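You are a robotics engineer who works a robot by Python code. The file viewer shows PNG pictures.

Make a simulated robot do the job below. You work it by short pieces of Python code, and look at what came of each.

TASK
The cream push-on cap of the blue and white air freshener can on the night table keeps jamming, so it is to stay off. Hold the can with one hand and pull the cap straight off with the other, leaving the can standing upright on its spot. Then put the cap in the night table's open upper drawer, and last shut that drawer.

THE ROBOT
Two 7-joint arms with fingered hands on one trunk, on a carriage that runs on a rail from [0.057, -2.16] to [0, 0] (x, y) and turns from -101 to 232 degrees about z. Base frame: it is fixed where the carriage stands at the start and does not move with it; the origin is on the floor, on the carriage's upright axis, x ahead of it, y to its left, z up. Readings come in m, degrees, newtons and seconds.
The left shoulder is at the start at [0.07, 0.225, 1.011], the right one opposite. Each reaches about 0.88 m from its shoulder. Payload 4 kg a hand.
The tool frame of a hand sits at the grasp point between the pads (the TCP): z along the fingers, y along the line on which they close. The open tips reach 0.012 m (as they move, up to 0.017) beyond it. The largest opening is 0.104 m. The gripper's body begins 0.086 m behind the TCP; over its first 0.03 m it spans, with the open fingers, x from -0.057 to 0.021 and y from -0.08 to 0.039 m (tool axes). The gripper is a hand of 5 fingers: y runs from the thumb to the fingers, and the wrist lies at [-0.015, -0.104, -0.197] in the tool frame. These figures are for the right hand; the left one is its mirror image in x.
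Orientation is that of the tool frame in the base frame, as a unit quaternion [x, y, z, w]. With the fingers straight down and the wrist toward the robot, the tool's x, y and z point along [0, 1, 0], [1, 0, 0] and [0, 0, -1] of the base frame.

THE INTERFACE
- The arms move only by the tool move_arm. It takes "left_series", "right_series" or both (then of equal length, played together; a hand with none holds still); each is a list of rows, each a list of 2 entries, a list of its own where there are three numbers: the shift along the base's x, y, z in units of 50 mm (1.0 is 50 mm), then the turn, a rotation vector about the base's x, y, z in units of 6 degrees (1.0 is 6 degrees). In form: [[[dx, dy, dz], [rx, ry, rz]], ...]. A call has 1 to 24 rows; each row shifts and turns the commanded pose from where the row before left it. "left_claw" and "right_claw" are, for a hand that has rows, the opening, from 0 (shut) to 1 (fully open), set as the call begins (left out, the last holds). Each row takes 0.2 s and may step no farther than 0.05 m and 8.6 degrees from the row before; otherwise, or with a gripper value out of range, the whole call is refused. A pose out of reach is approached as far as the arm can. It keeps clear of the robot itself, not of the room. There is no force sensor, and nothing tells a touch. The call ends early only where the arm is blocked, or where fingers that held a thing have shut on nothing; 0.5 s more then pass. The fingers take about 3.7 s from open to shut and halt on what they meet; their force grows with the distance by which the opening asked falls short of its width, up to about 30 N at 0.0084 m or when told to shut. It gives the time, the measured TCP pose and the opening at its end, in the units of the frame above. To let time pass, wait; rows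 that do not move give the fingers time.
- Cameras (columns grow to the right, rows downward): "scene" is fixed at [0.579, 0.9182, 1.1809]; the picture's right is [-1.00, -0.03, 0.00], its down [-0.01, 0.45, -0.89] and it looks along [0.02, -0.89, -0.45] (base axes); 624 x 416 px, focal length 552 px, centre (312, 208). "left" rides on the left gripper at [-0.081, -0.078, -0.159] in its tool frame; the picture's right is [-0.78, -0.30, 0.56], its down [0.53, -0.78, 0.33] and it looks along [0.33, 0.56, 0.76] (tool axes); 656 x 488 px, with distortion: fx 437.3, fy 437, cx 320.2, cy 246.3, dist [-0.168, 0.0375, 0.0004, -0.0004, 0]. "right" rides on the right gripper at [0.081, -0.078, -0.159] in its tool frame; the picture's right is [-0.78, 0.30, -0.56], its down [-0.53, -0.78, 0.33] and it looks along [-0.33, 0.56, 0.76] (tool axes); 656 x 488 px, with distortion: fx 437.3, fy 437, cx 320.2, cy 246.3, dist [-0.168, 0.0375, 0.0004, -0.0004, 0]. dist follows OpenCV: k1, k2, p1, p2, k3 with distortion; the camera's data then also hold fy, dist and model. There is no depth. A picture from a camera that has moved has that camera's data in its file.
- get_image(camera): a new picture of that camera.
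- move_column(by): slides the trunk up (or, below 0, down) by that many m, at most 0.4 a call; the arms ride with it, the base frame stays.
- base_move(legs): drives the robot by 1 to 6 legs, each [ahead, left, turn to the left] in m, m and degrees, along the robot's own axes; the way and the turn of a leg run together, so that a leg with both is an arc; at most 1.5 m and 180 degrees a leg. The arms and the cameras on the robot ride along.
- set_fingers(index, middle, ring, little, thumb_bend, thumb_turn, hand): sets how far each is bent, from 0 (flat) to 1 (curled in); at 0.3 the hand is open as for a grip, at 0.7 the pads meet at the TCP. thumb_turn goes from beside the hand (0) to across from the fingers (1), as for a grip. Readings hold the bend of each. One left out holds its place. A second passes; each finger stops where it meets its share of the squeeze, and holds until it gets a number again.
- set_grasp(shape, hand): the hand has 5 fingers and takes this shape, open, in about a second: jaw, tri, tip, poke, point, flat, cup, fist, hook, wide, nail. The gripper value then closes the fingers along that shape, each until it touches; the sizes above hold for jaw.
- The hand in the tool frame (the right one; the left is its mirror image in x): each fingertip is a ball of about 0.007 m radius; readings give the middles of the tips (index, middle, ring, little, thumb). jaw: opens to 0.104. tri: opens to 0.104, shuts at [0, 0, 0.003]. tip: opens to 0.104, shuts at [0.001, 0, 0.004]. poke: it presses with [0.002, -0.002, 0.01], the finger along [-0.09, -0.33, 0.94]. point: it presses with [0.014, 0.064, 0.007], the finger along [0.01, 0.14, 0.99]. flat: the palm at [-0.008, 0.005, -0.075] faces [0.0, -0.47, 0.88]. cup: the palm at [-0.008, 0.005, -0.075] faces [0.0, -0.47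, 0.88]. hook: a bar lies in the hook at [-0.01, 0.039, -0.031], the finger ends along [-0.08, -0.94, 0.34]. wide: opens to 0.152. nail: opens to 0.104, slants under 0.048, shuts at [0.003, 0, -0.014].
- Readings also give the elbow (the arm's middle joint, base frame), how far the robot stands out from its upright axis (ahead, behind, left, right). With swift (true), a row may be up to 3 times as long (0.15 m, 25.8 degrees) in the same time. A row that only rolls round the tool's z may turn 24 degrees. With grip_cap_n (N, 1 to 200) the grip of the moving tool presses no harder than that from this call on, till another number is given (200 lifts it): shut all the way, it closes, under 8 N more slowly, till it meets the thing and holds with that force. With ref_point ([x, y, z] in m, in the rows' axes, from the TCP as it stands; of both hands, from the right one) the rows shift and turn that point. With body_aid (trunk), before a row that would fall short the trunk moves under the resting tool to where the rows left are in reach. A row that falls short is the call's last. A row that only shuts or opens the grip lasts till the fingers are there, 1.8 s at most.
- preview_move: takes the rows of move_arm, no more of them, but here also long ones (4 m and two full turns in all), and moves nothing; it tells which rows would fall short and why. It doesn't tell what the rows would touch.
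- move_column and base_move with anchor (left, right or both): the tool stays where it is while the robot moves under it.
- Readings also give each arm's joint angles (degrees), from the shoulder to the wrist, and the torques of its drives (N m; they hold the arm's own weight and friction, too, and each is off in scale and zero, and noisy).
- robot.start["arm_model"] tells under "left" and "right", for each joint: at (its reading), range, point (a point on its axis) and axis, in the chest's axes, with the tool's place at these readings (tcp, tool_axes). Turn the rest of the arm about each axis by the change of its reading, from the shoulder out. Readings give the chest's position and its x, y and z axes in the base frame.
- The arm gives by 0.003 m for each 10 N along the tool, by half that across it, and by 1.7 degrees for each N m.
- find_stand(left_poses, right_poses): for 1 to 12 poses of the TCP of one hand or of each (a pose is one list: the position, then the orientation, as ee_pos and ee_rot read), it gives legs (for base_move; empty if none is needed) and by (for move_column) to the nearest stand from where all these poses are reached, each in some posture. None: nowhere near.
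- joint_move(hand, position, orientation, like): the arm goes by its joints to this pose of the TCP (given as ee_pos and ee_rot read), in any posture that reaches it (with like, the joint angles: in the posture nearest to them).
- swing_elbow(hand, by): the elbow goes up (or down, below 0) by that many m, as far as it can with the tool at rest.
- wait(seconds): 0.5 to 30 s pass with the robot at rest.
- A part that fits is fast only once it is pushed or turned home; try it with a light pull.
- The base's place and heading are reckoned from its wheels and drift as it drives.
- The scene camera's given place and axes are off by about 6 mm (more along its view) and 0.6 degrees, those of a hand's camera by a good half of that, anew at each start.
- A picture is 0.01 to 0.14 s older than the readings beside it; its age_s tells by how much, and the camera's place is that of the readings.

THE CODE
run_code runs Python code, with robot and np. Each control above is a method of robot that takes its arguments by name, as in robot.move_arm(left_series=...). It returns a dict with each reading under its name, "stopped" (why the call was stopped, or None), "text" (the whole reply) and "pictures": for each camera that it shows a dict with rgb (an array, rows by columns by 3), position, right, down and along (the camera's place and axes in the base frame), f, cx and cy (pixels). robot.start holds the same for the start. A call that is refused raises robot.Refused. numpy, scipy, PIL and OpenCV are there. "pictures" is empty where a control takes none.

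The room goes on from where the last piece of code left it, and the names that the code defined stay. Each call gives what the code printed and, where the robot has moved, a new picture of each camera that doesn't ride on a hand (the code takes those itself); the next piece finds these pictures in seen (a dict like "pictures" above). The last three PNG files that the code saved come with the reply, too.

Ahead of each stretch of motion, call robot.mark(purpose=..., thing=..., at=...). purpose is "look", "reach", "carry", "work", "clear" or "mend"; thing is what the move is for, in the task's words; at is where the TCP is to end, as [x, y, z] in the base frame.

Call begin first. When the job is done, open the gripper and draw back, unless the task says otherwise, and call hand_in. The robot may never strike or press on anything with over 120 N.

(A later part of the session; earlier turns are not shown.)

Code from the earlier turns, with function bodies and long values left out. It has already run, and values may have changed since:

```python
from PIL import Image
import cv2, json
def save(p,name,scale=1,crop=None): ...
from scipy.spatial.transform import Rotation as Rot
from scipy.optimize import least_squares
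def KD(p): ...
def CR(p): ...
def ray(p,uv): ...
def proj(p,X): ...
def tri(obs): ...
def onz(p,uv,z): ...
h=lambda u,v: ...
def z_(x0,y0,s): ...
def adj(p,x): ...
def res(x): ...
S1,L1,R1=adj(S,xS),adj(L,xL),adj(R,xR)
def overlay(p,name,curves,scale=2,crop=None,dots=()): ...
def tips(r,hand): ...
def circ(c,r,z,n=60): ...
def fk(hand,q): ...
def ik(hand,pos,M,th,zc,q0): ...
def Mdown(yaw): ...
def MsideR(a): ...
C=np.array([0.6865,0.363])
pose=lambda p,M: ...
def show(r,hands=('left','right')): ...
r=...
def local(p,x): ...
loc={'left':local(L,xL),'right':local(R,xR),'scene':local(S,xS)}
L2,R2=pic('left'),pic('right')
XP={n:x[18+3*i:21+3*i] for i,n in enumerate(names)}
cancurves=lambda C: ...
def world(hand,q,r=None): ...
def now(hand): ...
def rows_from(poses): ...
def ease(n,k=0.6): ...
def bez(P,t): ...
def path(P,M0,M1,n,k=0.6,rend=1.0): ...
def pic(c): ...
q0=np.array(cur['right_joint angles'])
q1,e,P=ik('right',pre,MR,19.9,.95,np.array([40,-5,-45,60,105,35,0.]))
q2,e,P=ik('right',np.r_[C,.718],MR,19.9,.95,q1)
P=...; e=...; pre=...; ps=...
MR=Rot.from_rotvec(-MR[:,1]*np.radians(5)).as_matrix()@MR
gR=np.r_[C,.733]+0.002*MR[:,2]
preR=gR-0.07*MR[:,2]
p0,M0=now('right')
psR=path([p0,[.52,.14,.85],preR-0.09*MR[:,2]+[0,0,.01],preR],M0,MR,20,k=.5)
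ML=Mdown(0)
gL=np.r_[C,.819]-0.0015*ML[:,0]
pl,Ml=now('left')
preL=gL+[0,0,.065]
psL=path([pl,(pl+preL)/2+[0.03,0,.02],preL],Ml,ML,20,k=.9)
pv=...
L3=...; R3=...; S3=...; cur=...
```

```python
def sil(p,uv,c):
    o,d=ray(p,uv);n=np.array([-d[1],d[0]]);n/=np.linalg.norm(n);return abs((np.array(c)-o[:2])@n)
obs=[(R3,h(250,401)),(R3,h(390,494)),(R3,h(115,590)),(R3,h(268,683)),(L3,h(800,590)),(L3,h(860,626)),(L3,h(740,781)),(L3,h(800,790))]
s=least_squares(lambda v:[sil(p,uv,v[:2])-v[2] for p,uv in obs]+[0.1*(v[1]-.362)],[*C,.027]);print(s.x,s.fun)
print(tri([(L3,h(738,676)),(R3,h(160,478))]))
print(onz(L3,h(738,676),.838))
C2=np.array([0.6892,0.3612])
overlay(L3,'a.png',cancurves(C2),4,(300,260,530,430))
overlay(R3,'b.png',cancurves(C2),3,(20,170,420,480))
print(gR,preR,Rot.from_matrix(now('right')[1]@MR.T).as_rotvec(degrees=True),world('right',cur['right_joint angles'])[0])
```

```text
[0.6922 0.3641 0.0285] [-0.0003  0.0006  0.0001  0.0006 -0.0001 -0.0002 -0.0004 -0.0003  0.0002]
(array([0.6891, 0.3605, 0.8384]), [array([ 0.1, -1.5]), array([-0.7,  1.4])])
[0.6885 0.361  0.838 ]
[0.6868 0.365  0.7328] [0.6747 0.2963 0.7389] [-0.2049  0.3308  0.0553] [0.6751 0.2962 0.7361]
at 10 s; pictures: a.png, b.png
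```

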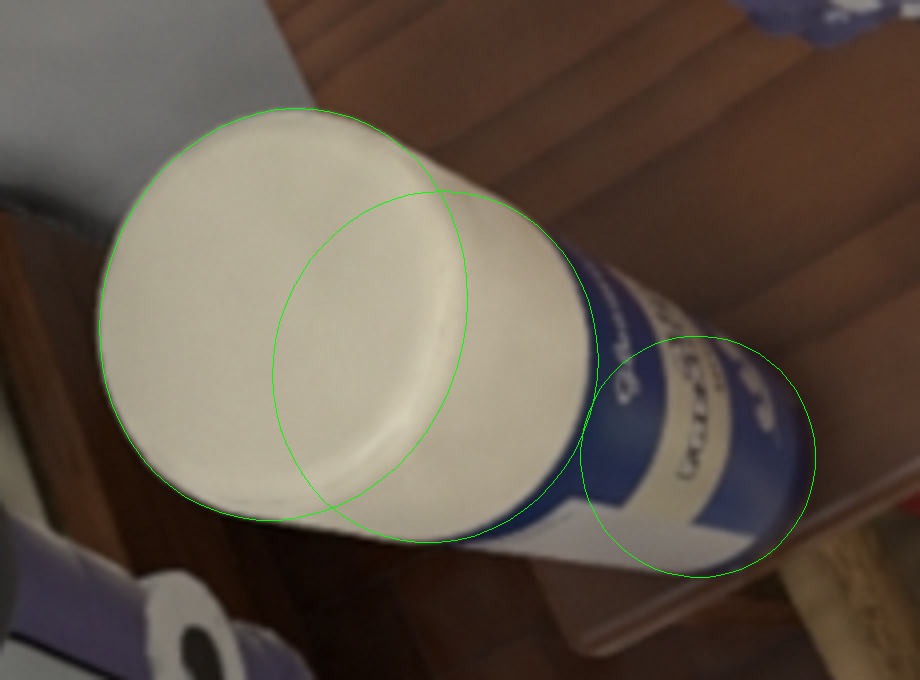

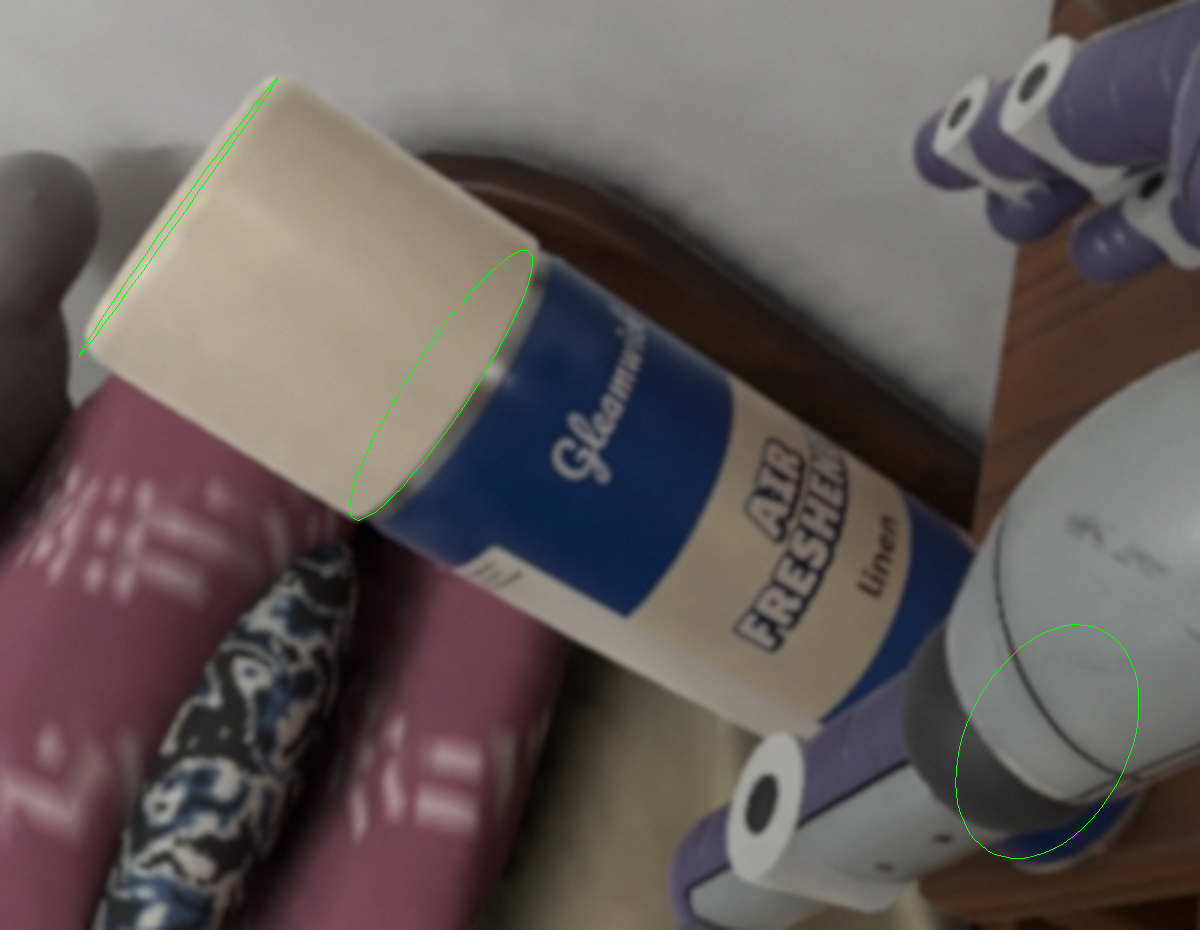

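```python
C2=np.array([0.6895,0.3610])
gR=np.r_[C2,.731]+0.001*MR[:,2]
gL=np.r_[C2,.820]
pr,Mr=now('right');pl,Ml=now('left')
Z=[[0,0,0],[0,0,0]]
robot.mark(purpose='reach',thing='air freshener can and its cap',at=[float(v) for v in gR])
cur=robot.move_arm(right_series=rows_from(path([pr,gR],MR,MR,7,k=.8)),left_series=rows_from(path([pl,gL+[0,0,.03],gL],ML,ML,7,k=.8)),right_claw=.76,left_claw=.72);show(cur)
ok=(not cur['stopped']) and np.linalg.norm(now('right')[0]-gR)<.005
if ok:
    robot.mark(purpose='reach',thing='air freshener can',at=[float(v) for v in gR])
    cur=robot.move_arm(right_series=[Z],right_claw=0);show(cur)
    print(tips(cur,'right'))
L4,R4,S4=pic('left'),pic('right'),pic('scene')
overlay(L4,'a.png',cancurves(C2),2)
overlay(R4,'b.png',cancurves(C2),2)
overlay(S4,'c.png',cancurves(C),4,(140,160,380,416))
```

```text
t 11.8 stopped None base [-0.0026, 0.0006, 19.9] chest [0.0, -0.0, 0.9513]
left [0.6891, 0.3576, 0.8211] [0.707, 0.707, 0.001, 0.0] gap 0.075 bend [0.41, 0.41, 0.95, 0.96, 0.41, 0.99]
   q [79.1, 9.9, -43.8, 49.8, 46.0, -77.0, 6.2] tau [22.33, 1.05, 4.3, 5.21, -0.04, 0.73, 0.03] elbow [0.2892, 0.3933, 0.9041]
right [0.6909, 0.3618, 0.7321] [0.567, 0.474, 0.515, -0.435] gap 0.0801 bend [0.4, 0.4, 0.39, 0.39, 0.39, 0.99]
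   q [45.6, -1.5, -43.3, 58.6, -27.9, -17.0, 143.4] tau [17.47, -3.61, 3.0, 6.37, -0.58, 0.46, -0.1] elbow [0.3759, -0.0823, 0.7235]
t 14.1 stopped None base [-0.0026, 0.0006, 19.9] chest [-0.0001, -0.0001, 0.9514]
left [0.6888, 0.3577, 0.8212] [0.707, 0.708, 0.001, 0.0] gap 0.075 bend [0.41, 0.41, 0.95, 0.96, 0.41, 0.99]
   q [79.1, 9.9, -43.8, 49.9, 46.0, -77.0, 6.2] tau [22.98, 0.28, 3.6, 5.11, -0.05, 0.76, 0.01] elbow [0.2892, 0.3933, 0.9041]
right [0.691, 0.3615, 0.7324] [0.565, 0.476, 0.517, -0.433] gap 0.0421 bend [0.53, 0.53, 0.53, 0.58, 0.55, 1.0]
   q [45.6, -1.5, -43.3, 58.6, -28.2, -16.9, 143.3] tau [16.52, -4.98, 3.35, 5.8, -0.41, 0.69, 0.01] elbow [0.3728, -0.0755, 0.7228]
[[0.7199 0.3605 0.7368]
 [0.7197 0.3596 0.7198]
 [0.7191 0.3539 0.706 ]
 [0.7126 0.3413 0.6895]
 [0.6559 0.3712 0.7324]]
at 14 s; pictures: scene, a.png, b.png, c.png
```

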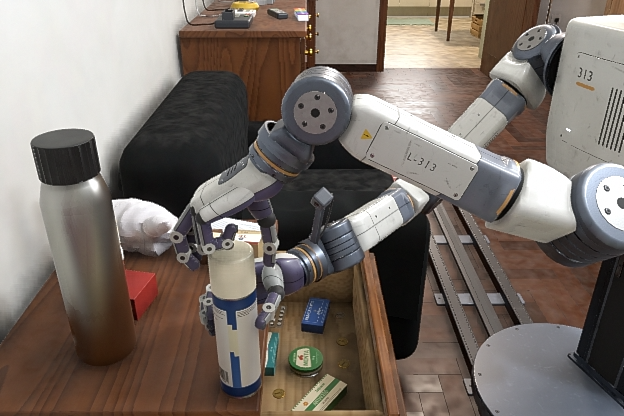

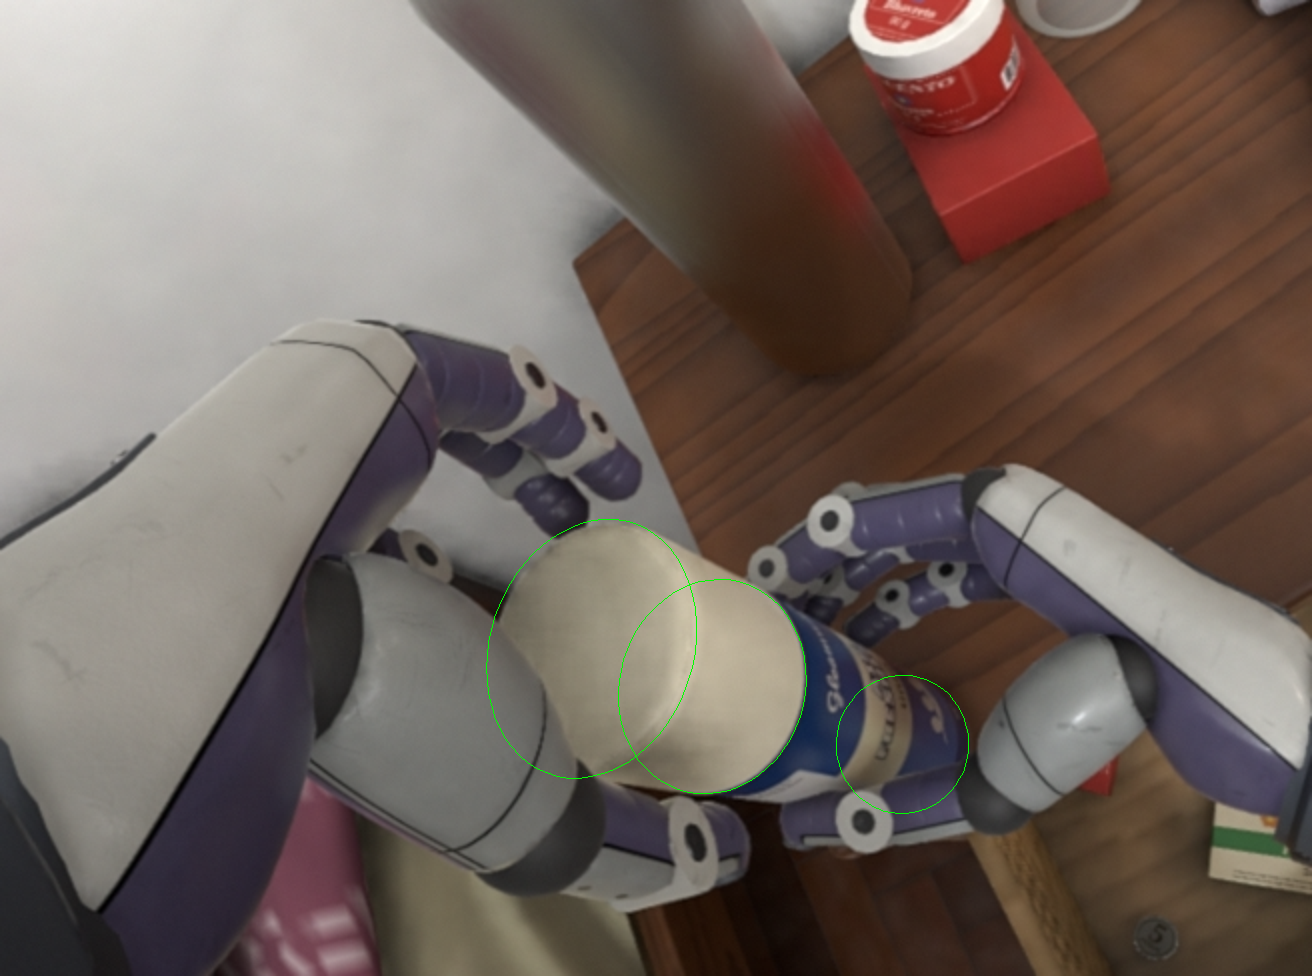

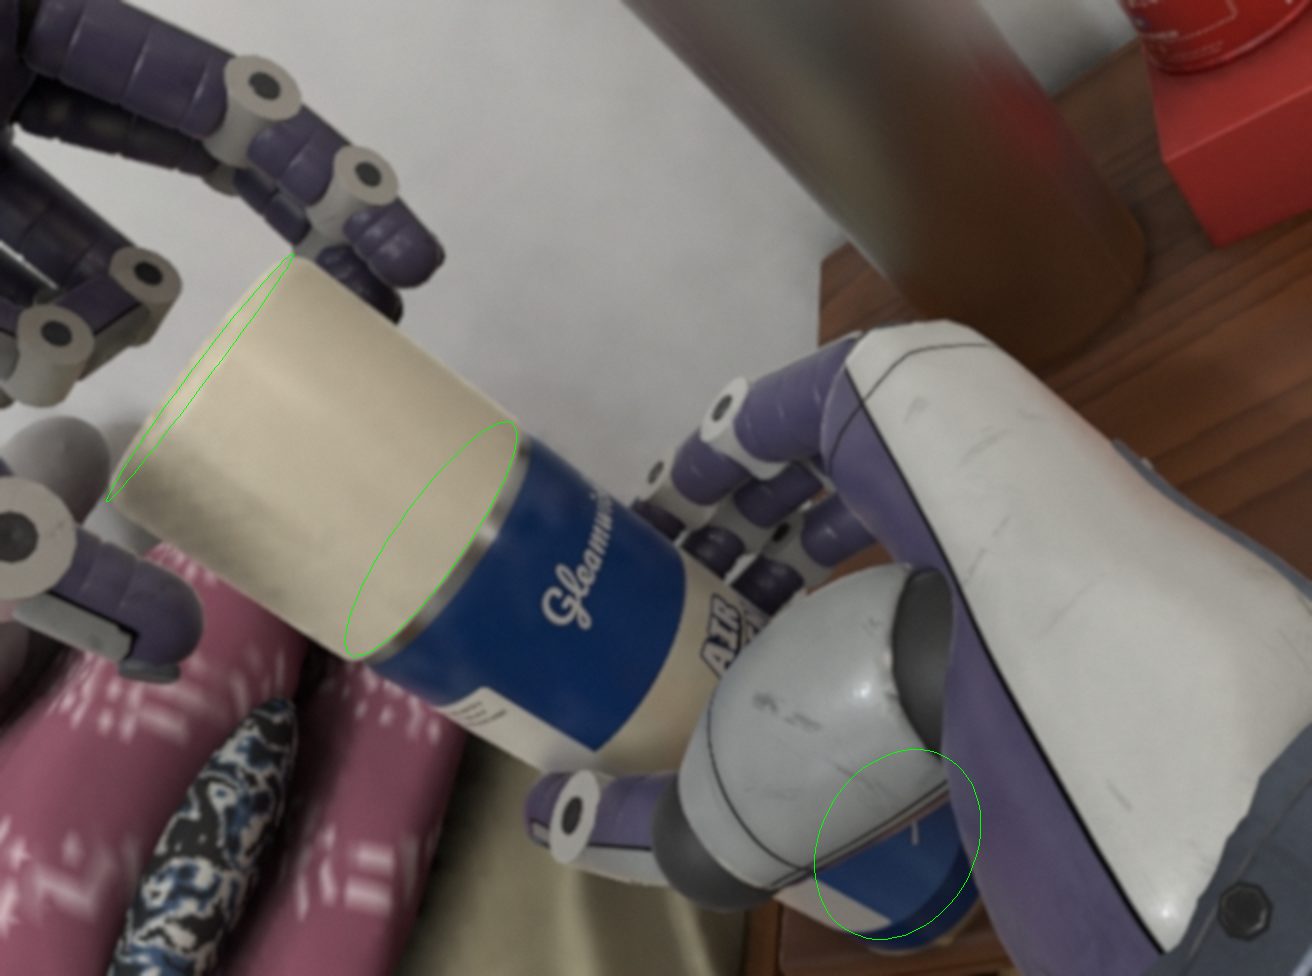

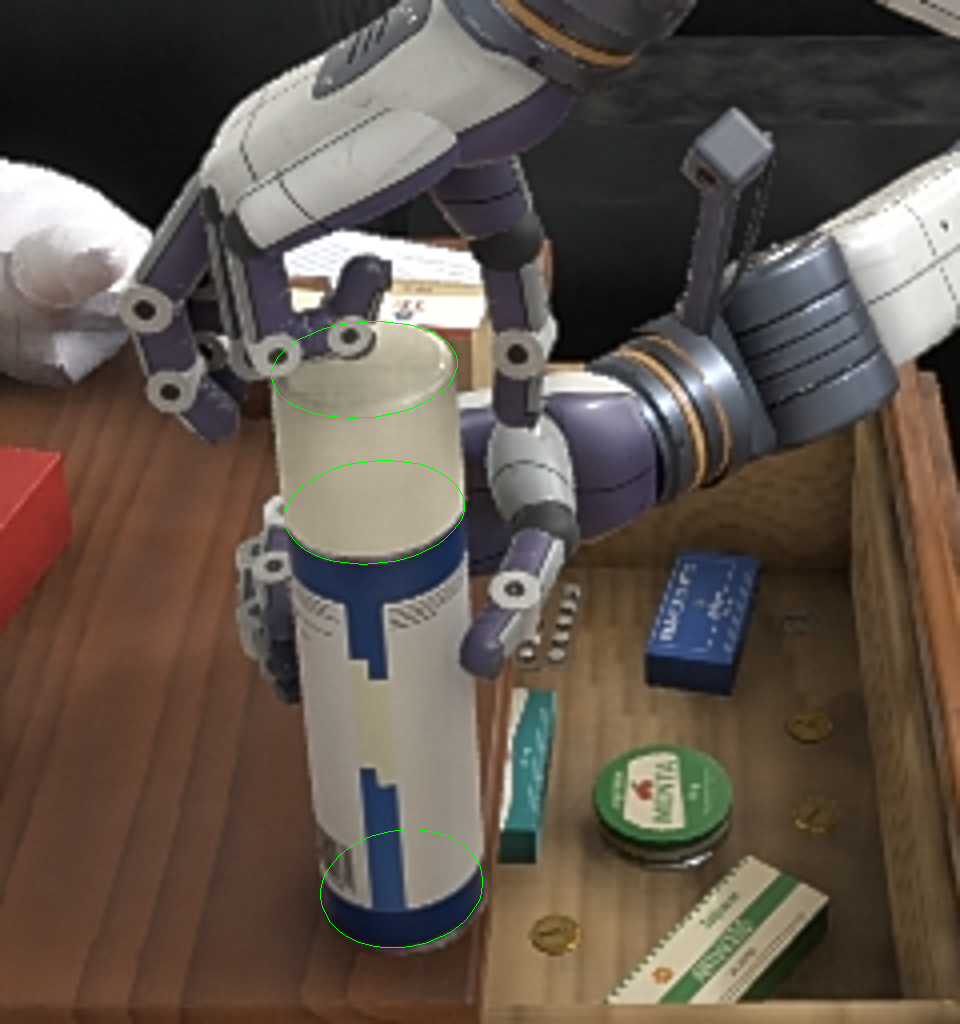

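```python
robot.mark(purpose='reach',thing='cream push-on cap',at=[.689,.3607,.817])
cur=robot.move_arm(left_series=[[[0,.03,-.04],[0,0,0]]]*2+[Z]*6,left_claw=0);show(cur)
print(tips(cur,'left'))
gripL=now('left')
if not cur['stopped'] and 0.045<cur['left_finger_gap']<0.058:
    robot.mark(purpose='work',thing='pull the cream cap straight off the can',at=[.689,.3607,.89])
    cur=robot.move_arm(left_series=[[[0,0,d/.05],[0,0,0]] for d in (.002,.003,.003,.004,.004,.004,.005,.005)]);show(cur)
L5,R5,S5=pic('left'),pic('right'),pic('scene')
overlay(L5,'a.png',cancurves(C2),2)
overlay(R5,'b.png',cancurves(C2),2)
overlay(S5,'c.png',cancurves(C),4,(140,160,380,416))
```

```text
t 16.2 stopped None base [-0.0026, 0.0006, 19.9] chest [-0.0002, -0.0001, 0.9514]
left [0.6907, 0.3615, 0.8159] [0.707, 0.708, 0.0, -0.001] gap 0.0417 bend [0.53, 0.53, 1.0, 1.0, 0.55, 1.0]
   q [78.8, 10.0, -43.7, 49.3, 46.0, -76.4, 5.7] tau [23.36, 0.48, 4.17, 5.14, -0.21, 1.02, -0.04] elbow [0.2866, 0.3921, 0.8992]
right [0.6911, 0.3617, 0.7324] [0.566, 0.475, 0.516, -0.433] gap 0.0414 bend [0.53, 0.53, 0.53, 0.58, 0.55, 1.0]
   q [45.6, -1.6, -43.2, 58.6, -28.2, -16.9, 143.4] tau [16.41, -4.73, 2.82, 6.19, -0.36, 0.63, -0.05] elbow [0.3727, -0.0802, 0.7244]
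[[0.7214 0.352  0.8118]
 [0.7201 0.3718 0.8117]
 [0.6842 0.3867 0.8784]
 [0.6841 0.3979 0.8837]
 [0.6565 0.3618 0.8124]]
at 16 s; pictures: scene, a.png, b.png, c.png
```

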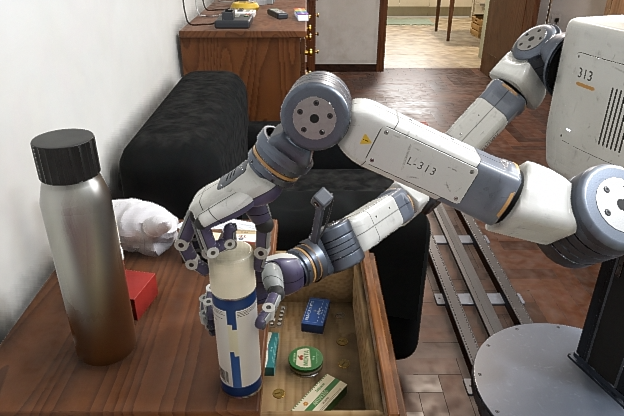

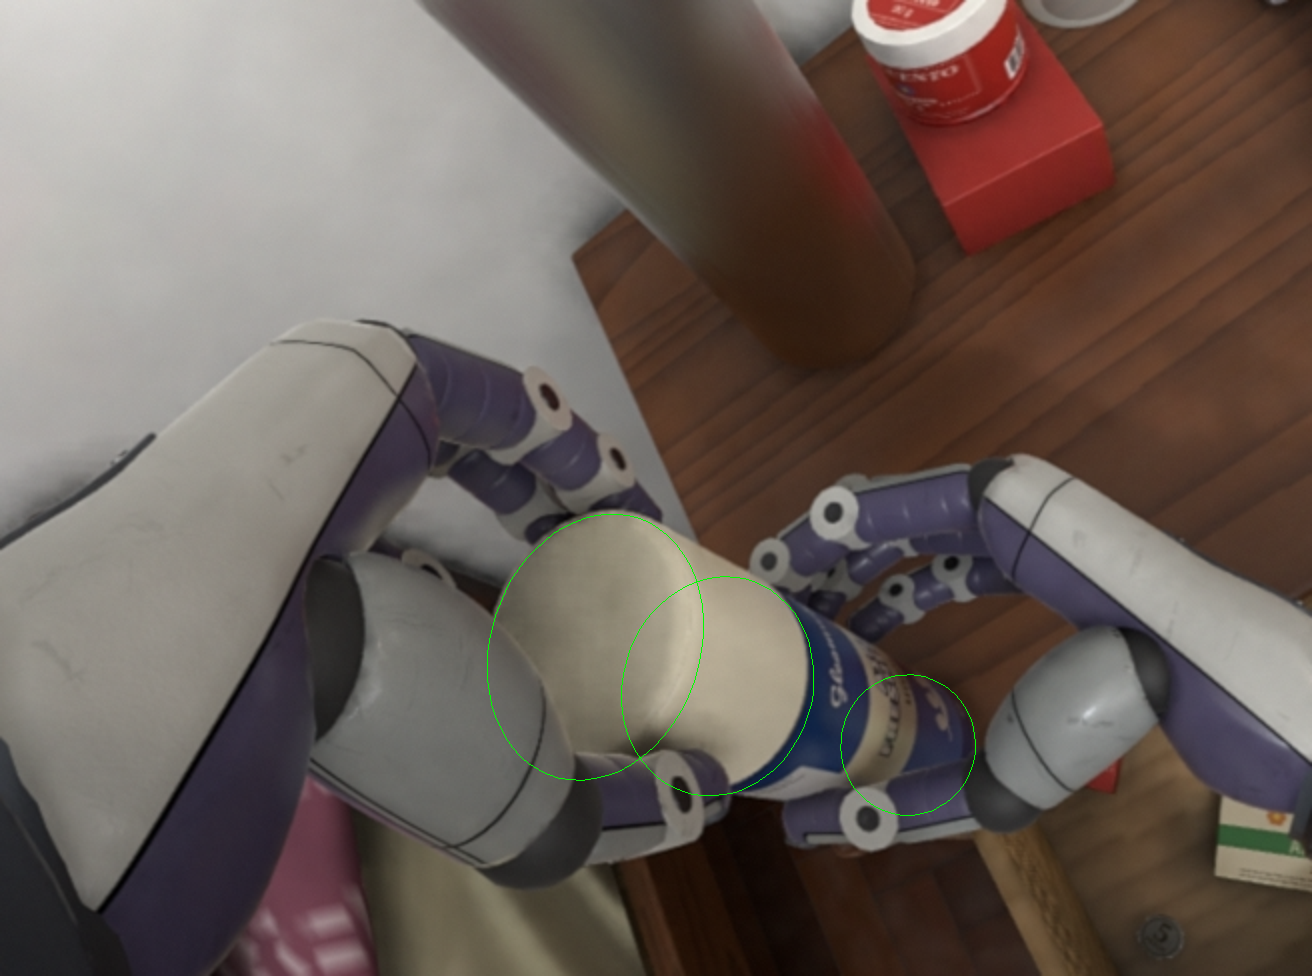

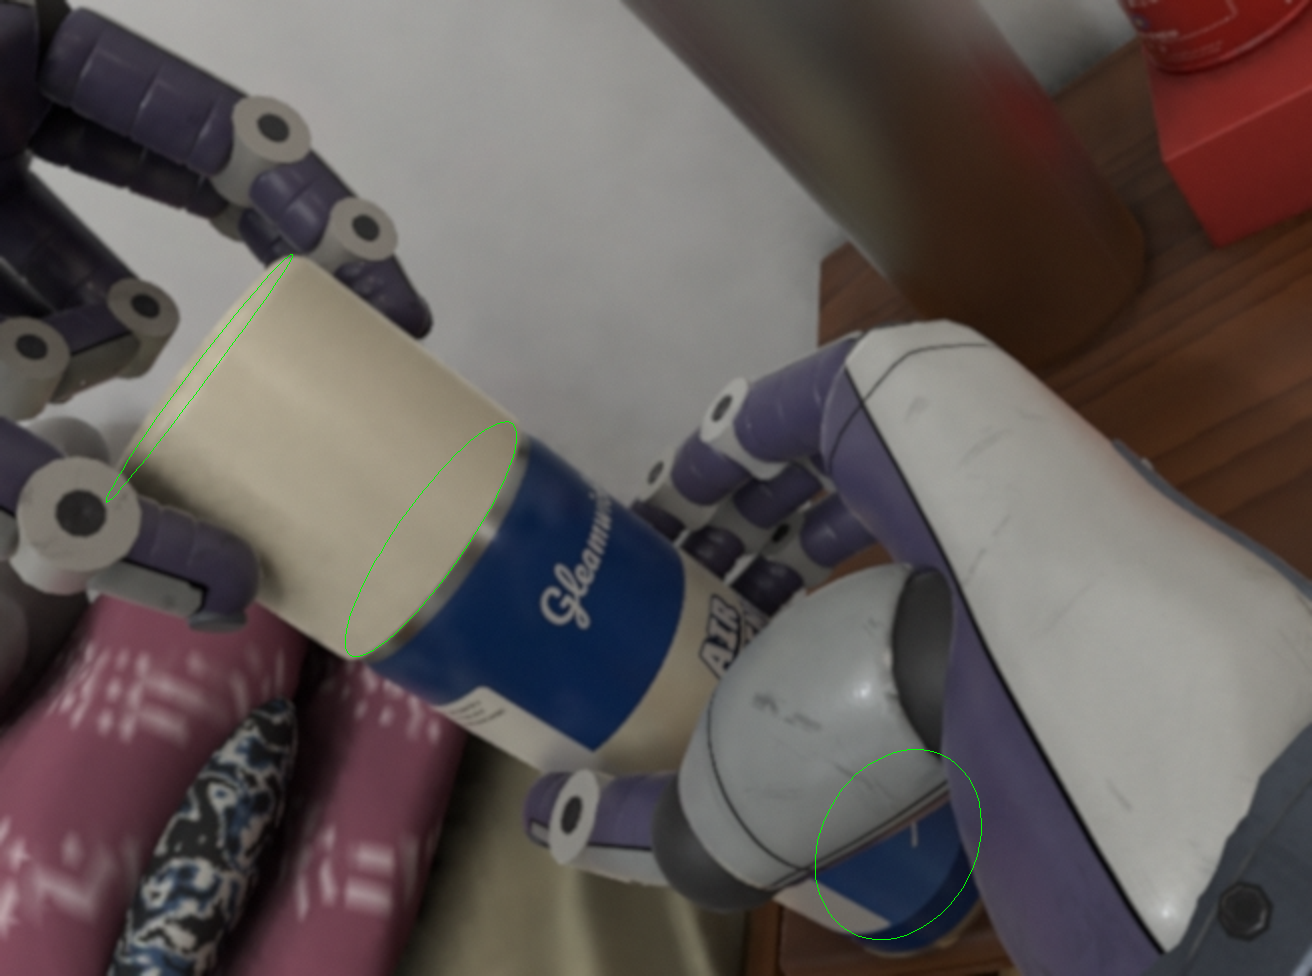

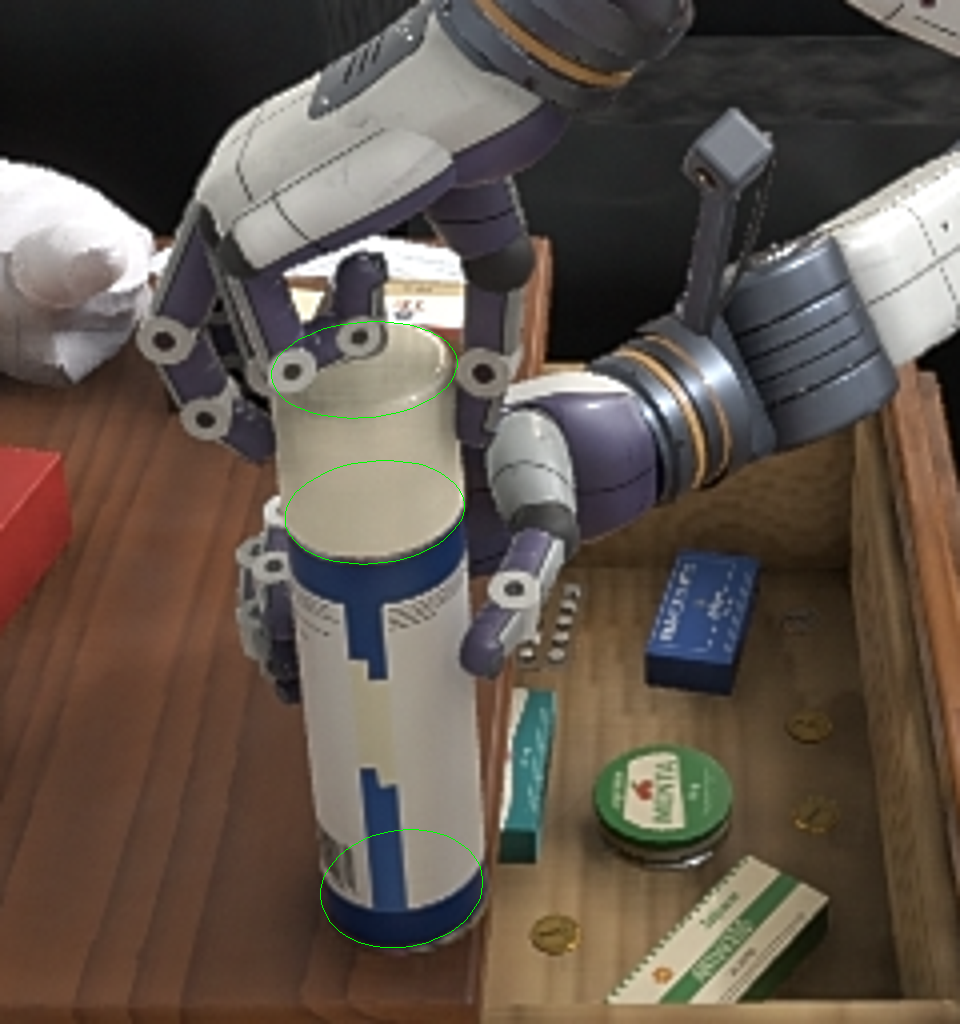

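```python
robot.mark(purpose='work',thing='pull the cream cap straight off the can',at=[.690,.361,.89])
cur=robot.move_arm(left_series=[[[0,0,d/.05],[0,0,0]] for d in (.002,.003,.003,.004,.004,.004,.005,.005)]);show(cur)
L5,R5,S5=pic('left'),pic('right'),pic('scene')
overlay(L5,'a.png',cancurves(C2),1.5)
overlay(R5,'b.png',cancurves(C2),1.5)
overlay(S5,'c.png',cancurves(C),4,(140,160,380,416))
```

```text
t 18.4 stopped None base [-0.0026, 0.0006, 19.9] chest [-0.0003, -0.0, 0.9514]
left [0.69, 0.3639, 0.8488] [0.707, 0.708, 0.001, 0.0] gap 0.0409 bend [0.52, 0.52, 1.0, 1.0, 0.55, 1.0]
   q [82.1, 9.2, -42.9, 47.4, 46.6, -78.6, 4.9] tau [23.04, -0.51, 3.56, 4.61, -0.01, 0.7, -0.04] elbow [0.2893, 0.3907, 0.9207]
right [0.6904, 0.3621, 0.7326] [0.566, 0.474, 0.515, -0.435] gap 0.0414 bend [0.54, 0.54, 0.54, 0.59, 0.55, 1.0]
   q [45.6, -1.6, -43.4, 58.7, -27.8, -17.1, 143.3] tau [17.2, -3.39, 3.46, 5.72, -0.5, 0.36, -0.1] elbow [0.3727, -0.0802, 0.7244]
at 18 s; pictures: scene, a.png, b.png, c.png
```

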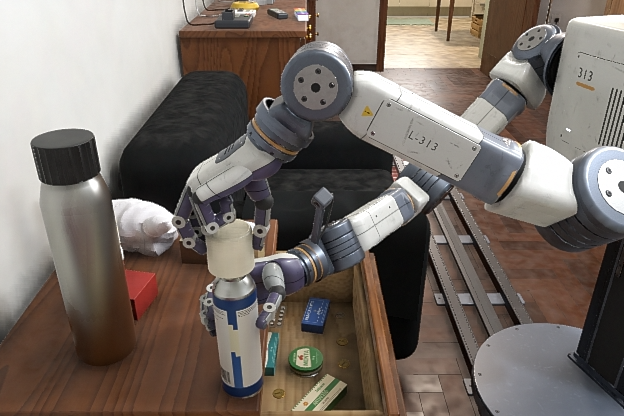

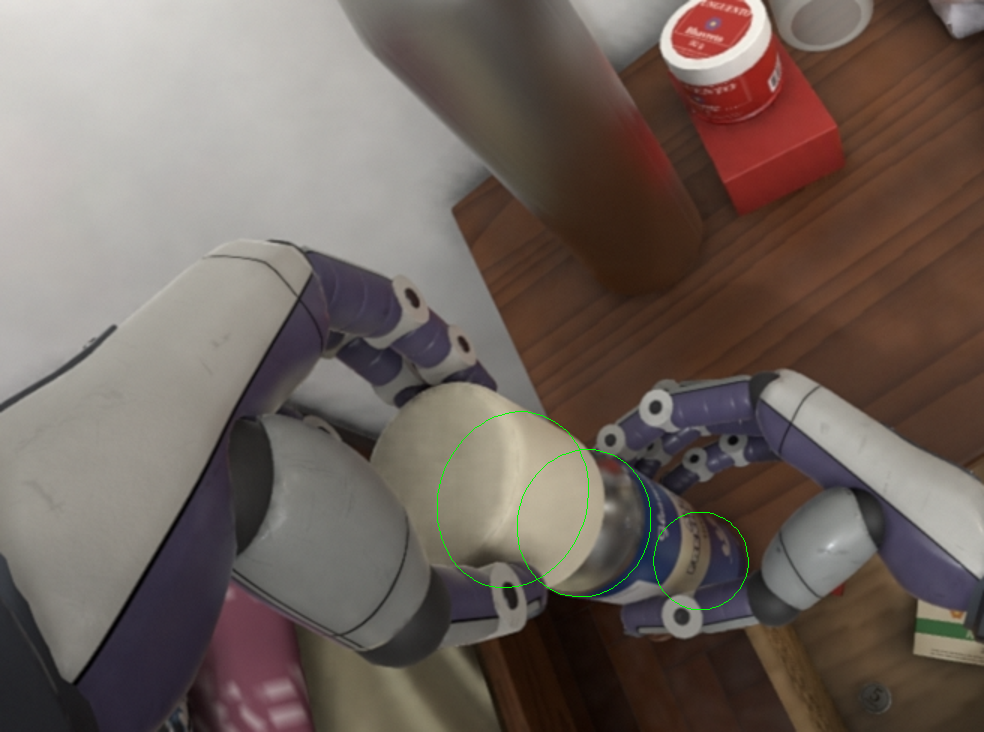

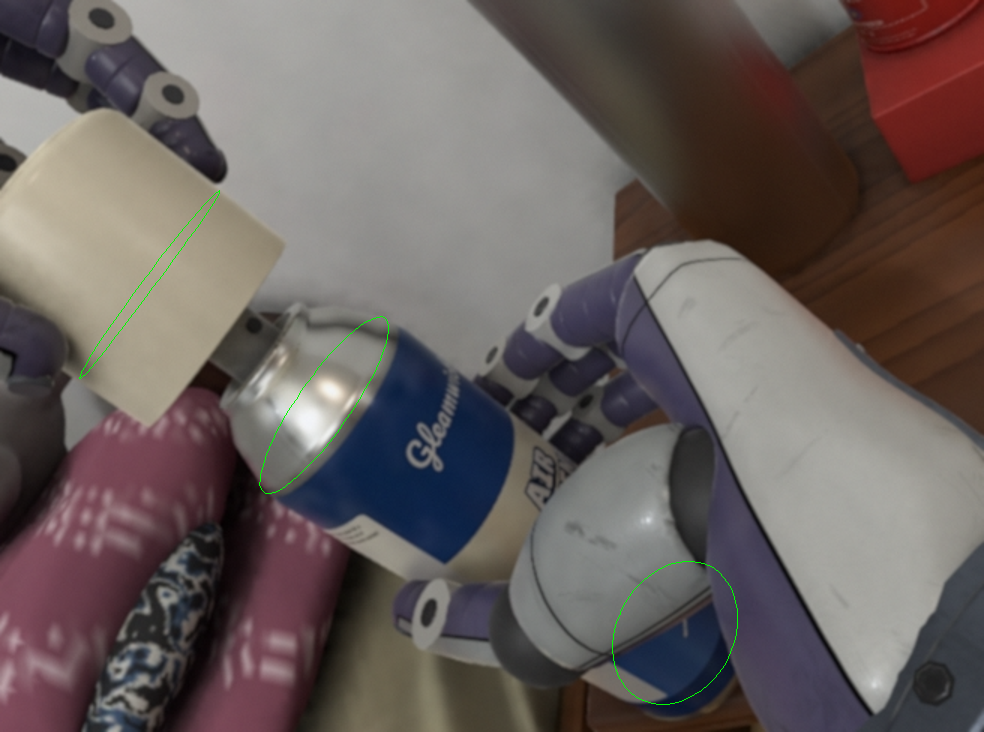

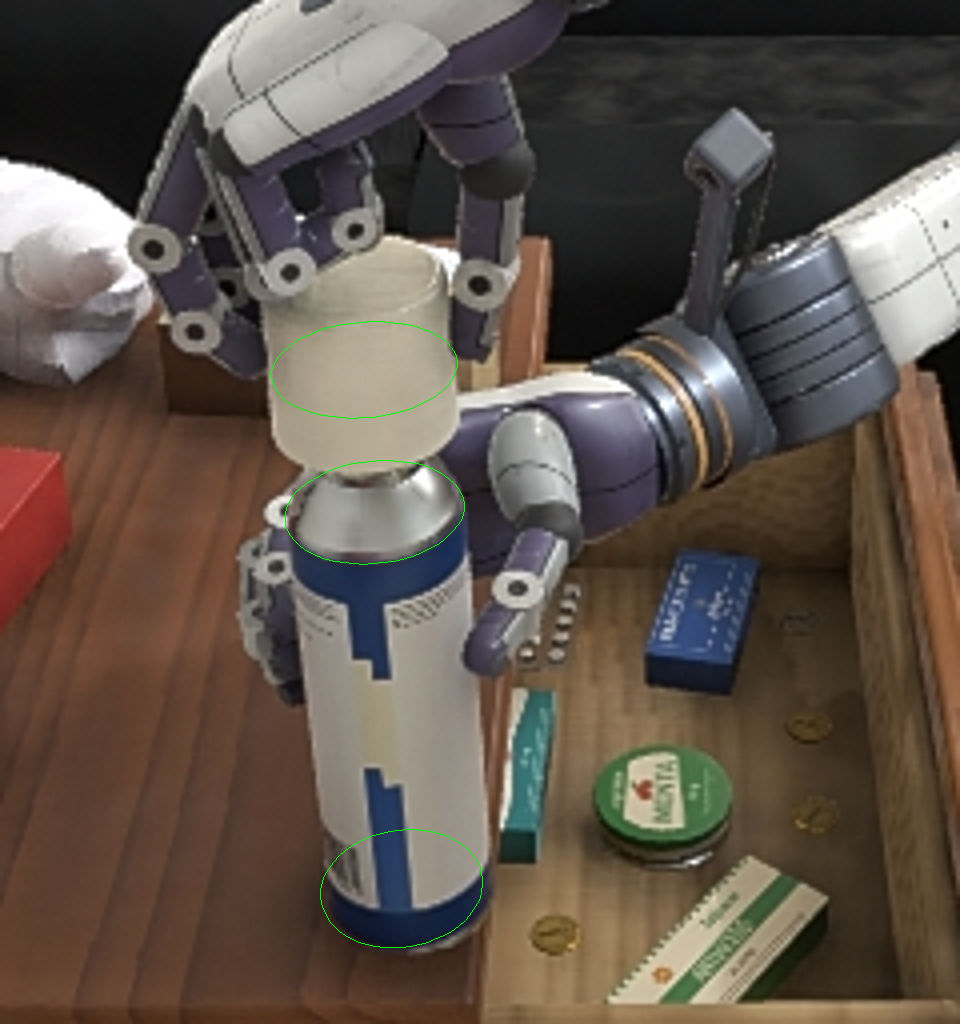

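```python
robot.mark(purpose='carry',thing='cream cap, clear of the nozzle',at=[.690,.363,.885])
cur=robot.move_arm(left_series=[[[0,0,d/.05],[0,0,0]] for d in (.006,.008,.008,.007,.005,.003)],right_series=[Z]*6,right_claw=.85);show(cur)
L6,R6,S6=pic('left'),pic('right'),pic('scene')
overlay(L6,'a.png',cancurves(C2),1.5)
overlay(R6,'b.png',cancurves(C2),1.5)
pl,Ml=now('left')
overlay(S6,'c.png',cancurves(C)[1:]+[circ(pl[:2]+C-C2,.0275,pl[2]+d) for d in (.0225,-.029)],4,(140,160,380,416))
```

```text
t 19.9 stopped None base [-0.0026, 0.0006, 19.9] chest [-0.0002, -0.0001, 0.9514]
left [0.6892, 0.3627, 0.8834] [0.707, 0.708, 0.001, 0.0] gap 0.0409 bend [0.52, 0.52, 1.0, 1.0, 0.55, 1.0]
   q [86.3, 7.9, -42.1, 44.0, 47.0, -80.6, 3.7] tau [23.08, -0.34, 3.73, 4.69, 0.0, 0.76, -0.01] elbow [0.2936, 0.3815, 0.9435]
right [0.6906, 0.362, 0.7325] [0.566, 0.474, 0.515, -0.435] gap 0.09 bend [0.36, 0.36, 0.36, 0.37, 0.35, 0.98]
   q [45.6, -1.6, -43.4, 58.7, -27.8, -17.1, 143.3] tau [17.42, -4.04, 3.19, 6.03, -0.5, 0.53, -0.13] elbow [0.3727, -0.0802, 0.7244]
at 20 s; pictures: scene, a.png, b.png, c.png
```

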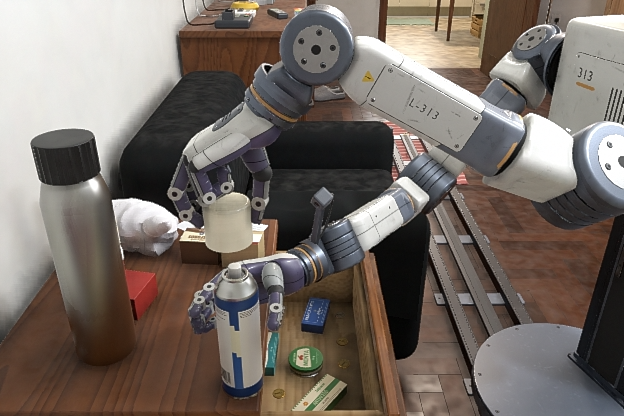

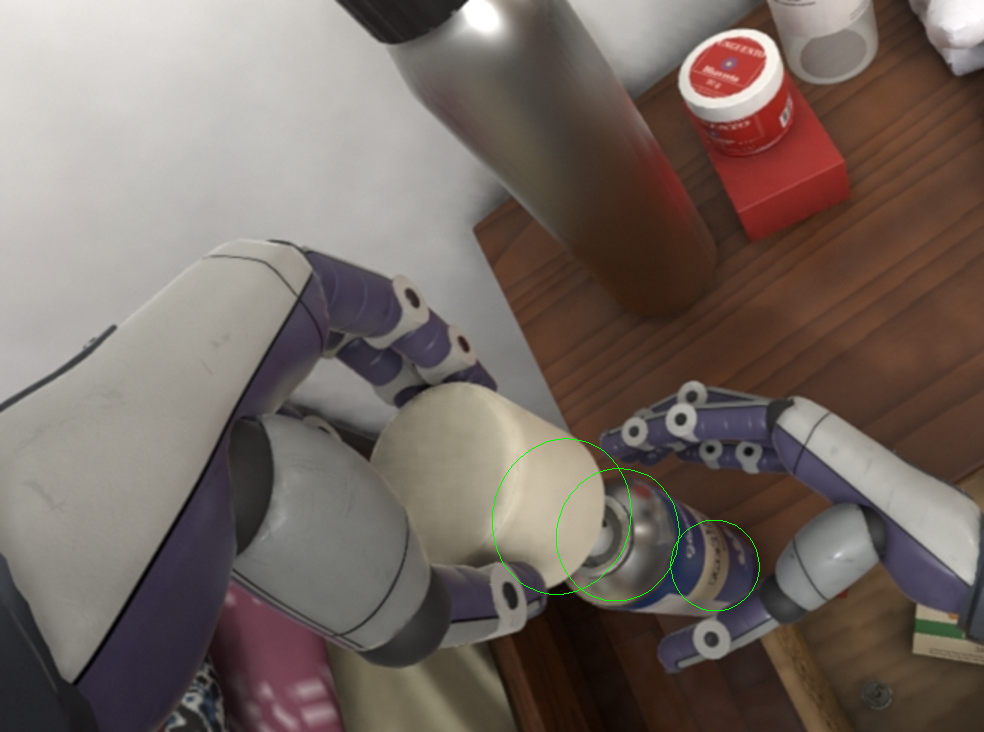

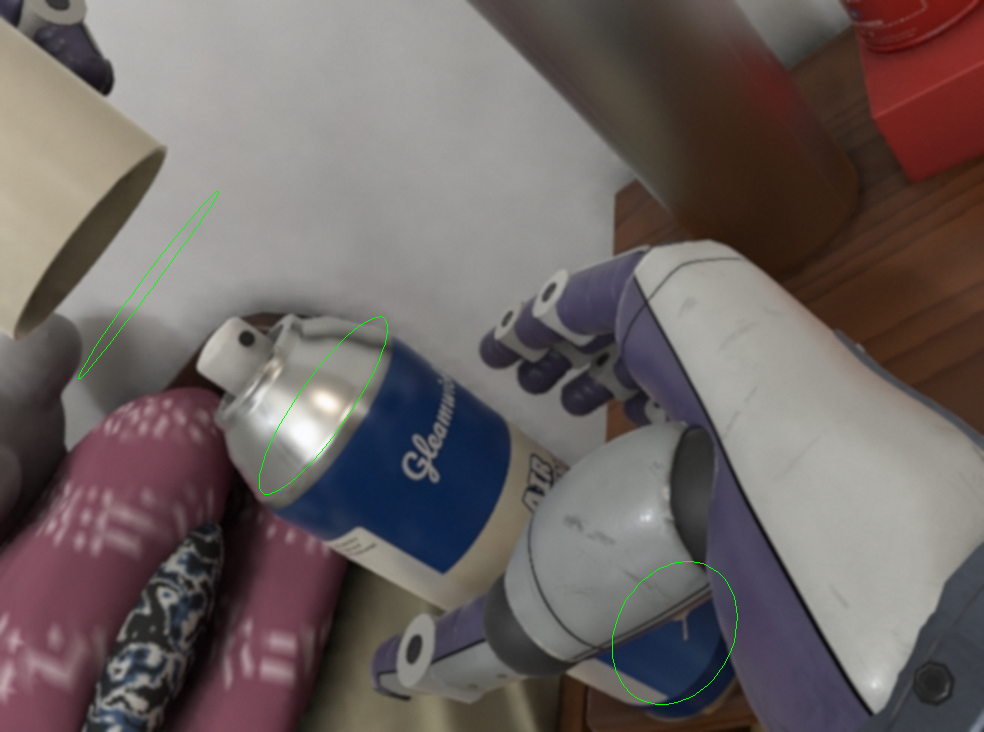

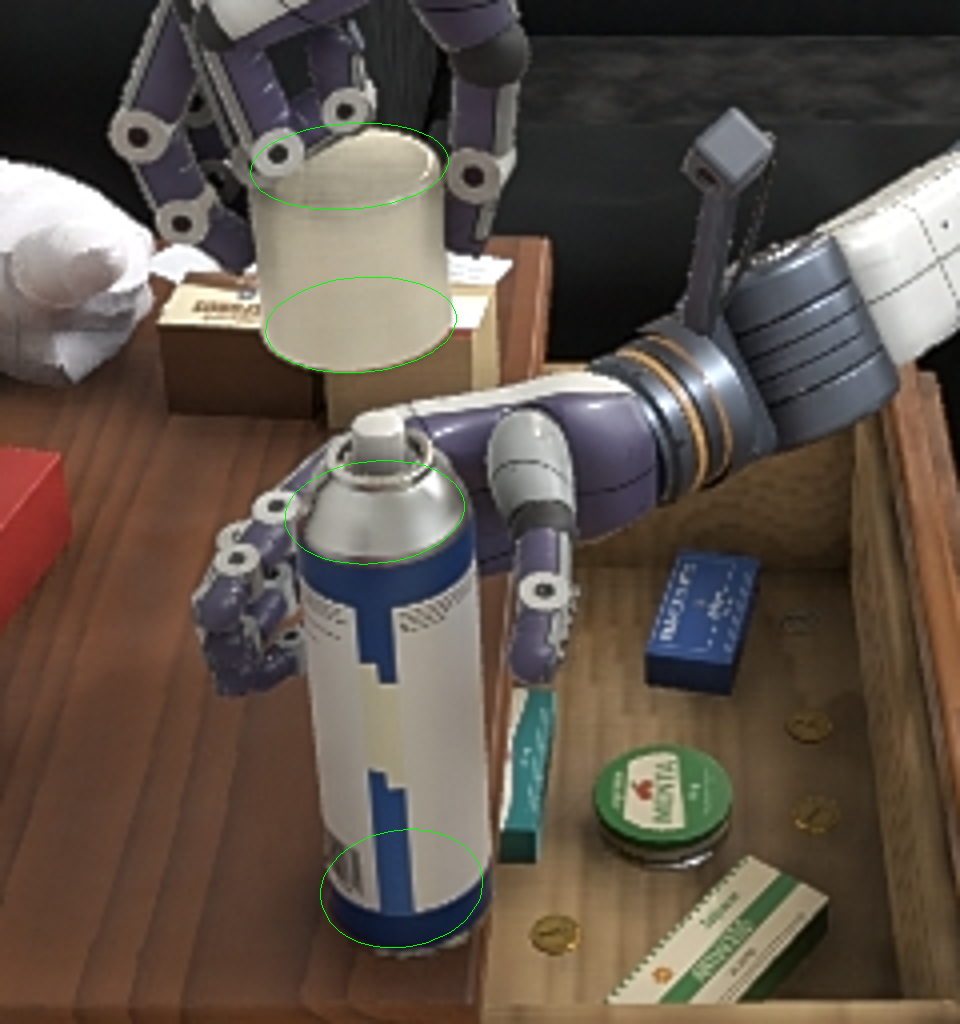

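```python
def ony(p,uv,y):
    o,d=ray(p,uv);return o+d*(y-o[1])/d[1]
s6=z_(140,160,4);s3=z_(150,60,3)
off=np.r_[C-C2,0]
for n,uv,dx in [('PIP',(112,130),.012),('prox',(150,55),.012),('DIP',(158,225),.012),('thumbIP',(517,175),0),('thumbMCP',(520,55),0),('thumbtip',(492,245),0)]:
    print(n,ony(S6,s6(*uv),pl[1]+dx)-pl-off)
p3=np.array([0.6856,0.3628,0.8831])
for n,uv,dx in [('MCP',(112,270),.012),('back',(150,222),.012),('back2',(205,188),.012),('back3',(285,130),.012),('ring',(298,105),.015),('ring2',(335,35),.015),('ringlow',(440,205),.015),('ringlow2',(500,140),.015),('heel',(385,255),.015)]:
    print(n,ony(S3,s3(*uv),p3[1]+dx)-p3-off)
# top-down rectified view of the drawer floor
def ortho(p,z,x0,x1,y0,y1,res=.0005):
    xs=np.arange(x1,x0,-res);ys=np.arange(y1,y0,-res)
    G=np.array(np.meshgrid(xs,ys,indexing='ij')).reshape(2,-1).T
    uv=proj(p,np.c_[G,np.full(len(G),z)]).reshape(len(xs),len(ys),2).astype(np.float32)
    return cv2.remap(np.asarray(p['rgb']).astype(np.uint8),uv[...,0],uv[...,1],cv2.INTER_CUBIC)
im=ortho(R1,.475,.48,.76,-.08,.38)
for c in [(.627,.204),(.62,.075)]:
    cv2.circle(im,(int((.38-c[1])/.0005),int((.76-c[0])/.0005)),55,(0,255,0),1)
Image.fromarray(im).save('a.png')
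print('table underside', tri([(L2,h(803,492)),(R2,h(330,250))]), 'top',tri([(L2,h(790,482)),(R2,h(338,232))]))
print('carcass front-left top',tri([(L2,h(828,482)),(R2,h(345,268))]))
print('handle left end',tri([(L2,h(1062,786)),(R2,h(95,492))]),'front top left',tri([(L2,h(988,750)),(R2,h(122,408))]),tri([(L2,h(998,771)),(R2,h(105,420))]))
save(R2,'b.png',5,(30,100,230,290));save(L2,'c.png',5,(370,200,570,410))
```

```text
PIP [0.063  0.01   0.0371]
prox [0.0501 0.01   0.0597]
DIP [0.0534 0.01   0.0078]
thumbIP [-0.0467 -0.002   0.019 ]
thumbMCP [-0.0486 -0.002   0.0559]
thumbtip [-0.0388 -0.002  -0.0036]
MCP [0.0403 0.01   0.0874]
back [0.0253 0.01   0.1053]
back2 [0.0053 0.01   0.1179]
back3 [-0.0233  0.01    0.1385]
ring [-0.0285  0.013   0.148 ]
ring2 [-0.0417  0.013   0.1714]
ringlow [-0.0755  0.013   0.1138]
ringlow2 [-0.0958  0.013   0.1368]
heel [-0.0563  0.013   0.0954]
table underside (array([0.6483, 0.4019, 0.6265]), [array([0. , 0.2]), array([0.1, 0. ])]) top (array([0.6413, 0.3992, 0.6556]), [array([ 0. , -0.1]), array([-0.1,  0. ])])
carcass front-left top (array([0.6433, 0.385 , 0.6321]), [array([ 0.1, -1.2]), array([-1.1,  0. ])])
handle left end (array([0.4584, 0.367 , 0.5389]), [array([-0.4,  1.6]), array([1.5, 0.2])]) front top left (array([0.4819, 0.3819, 0.6082]), [array([-0.3,  1.2]), array([1. , 0.1])]) (array([0.4722, 0.3834, 0.6005]), [array([-0.3,  1. ]), array([0.9, 0.1])])
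at 20 s; pictures: a.png, b.png, c.png
```

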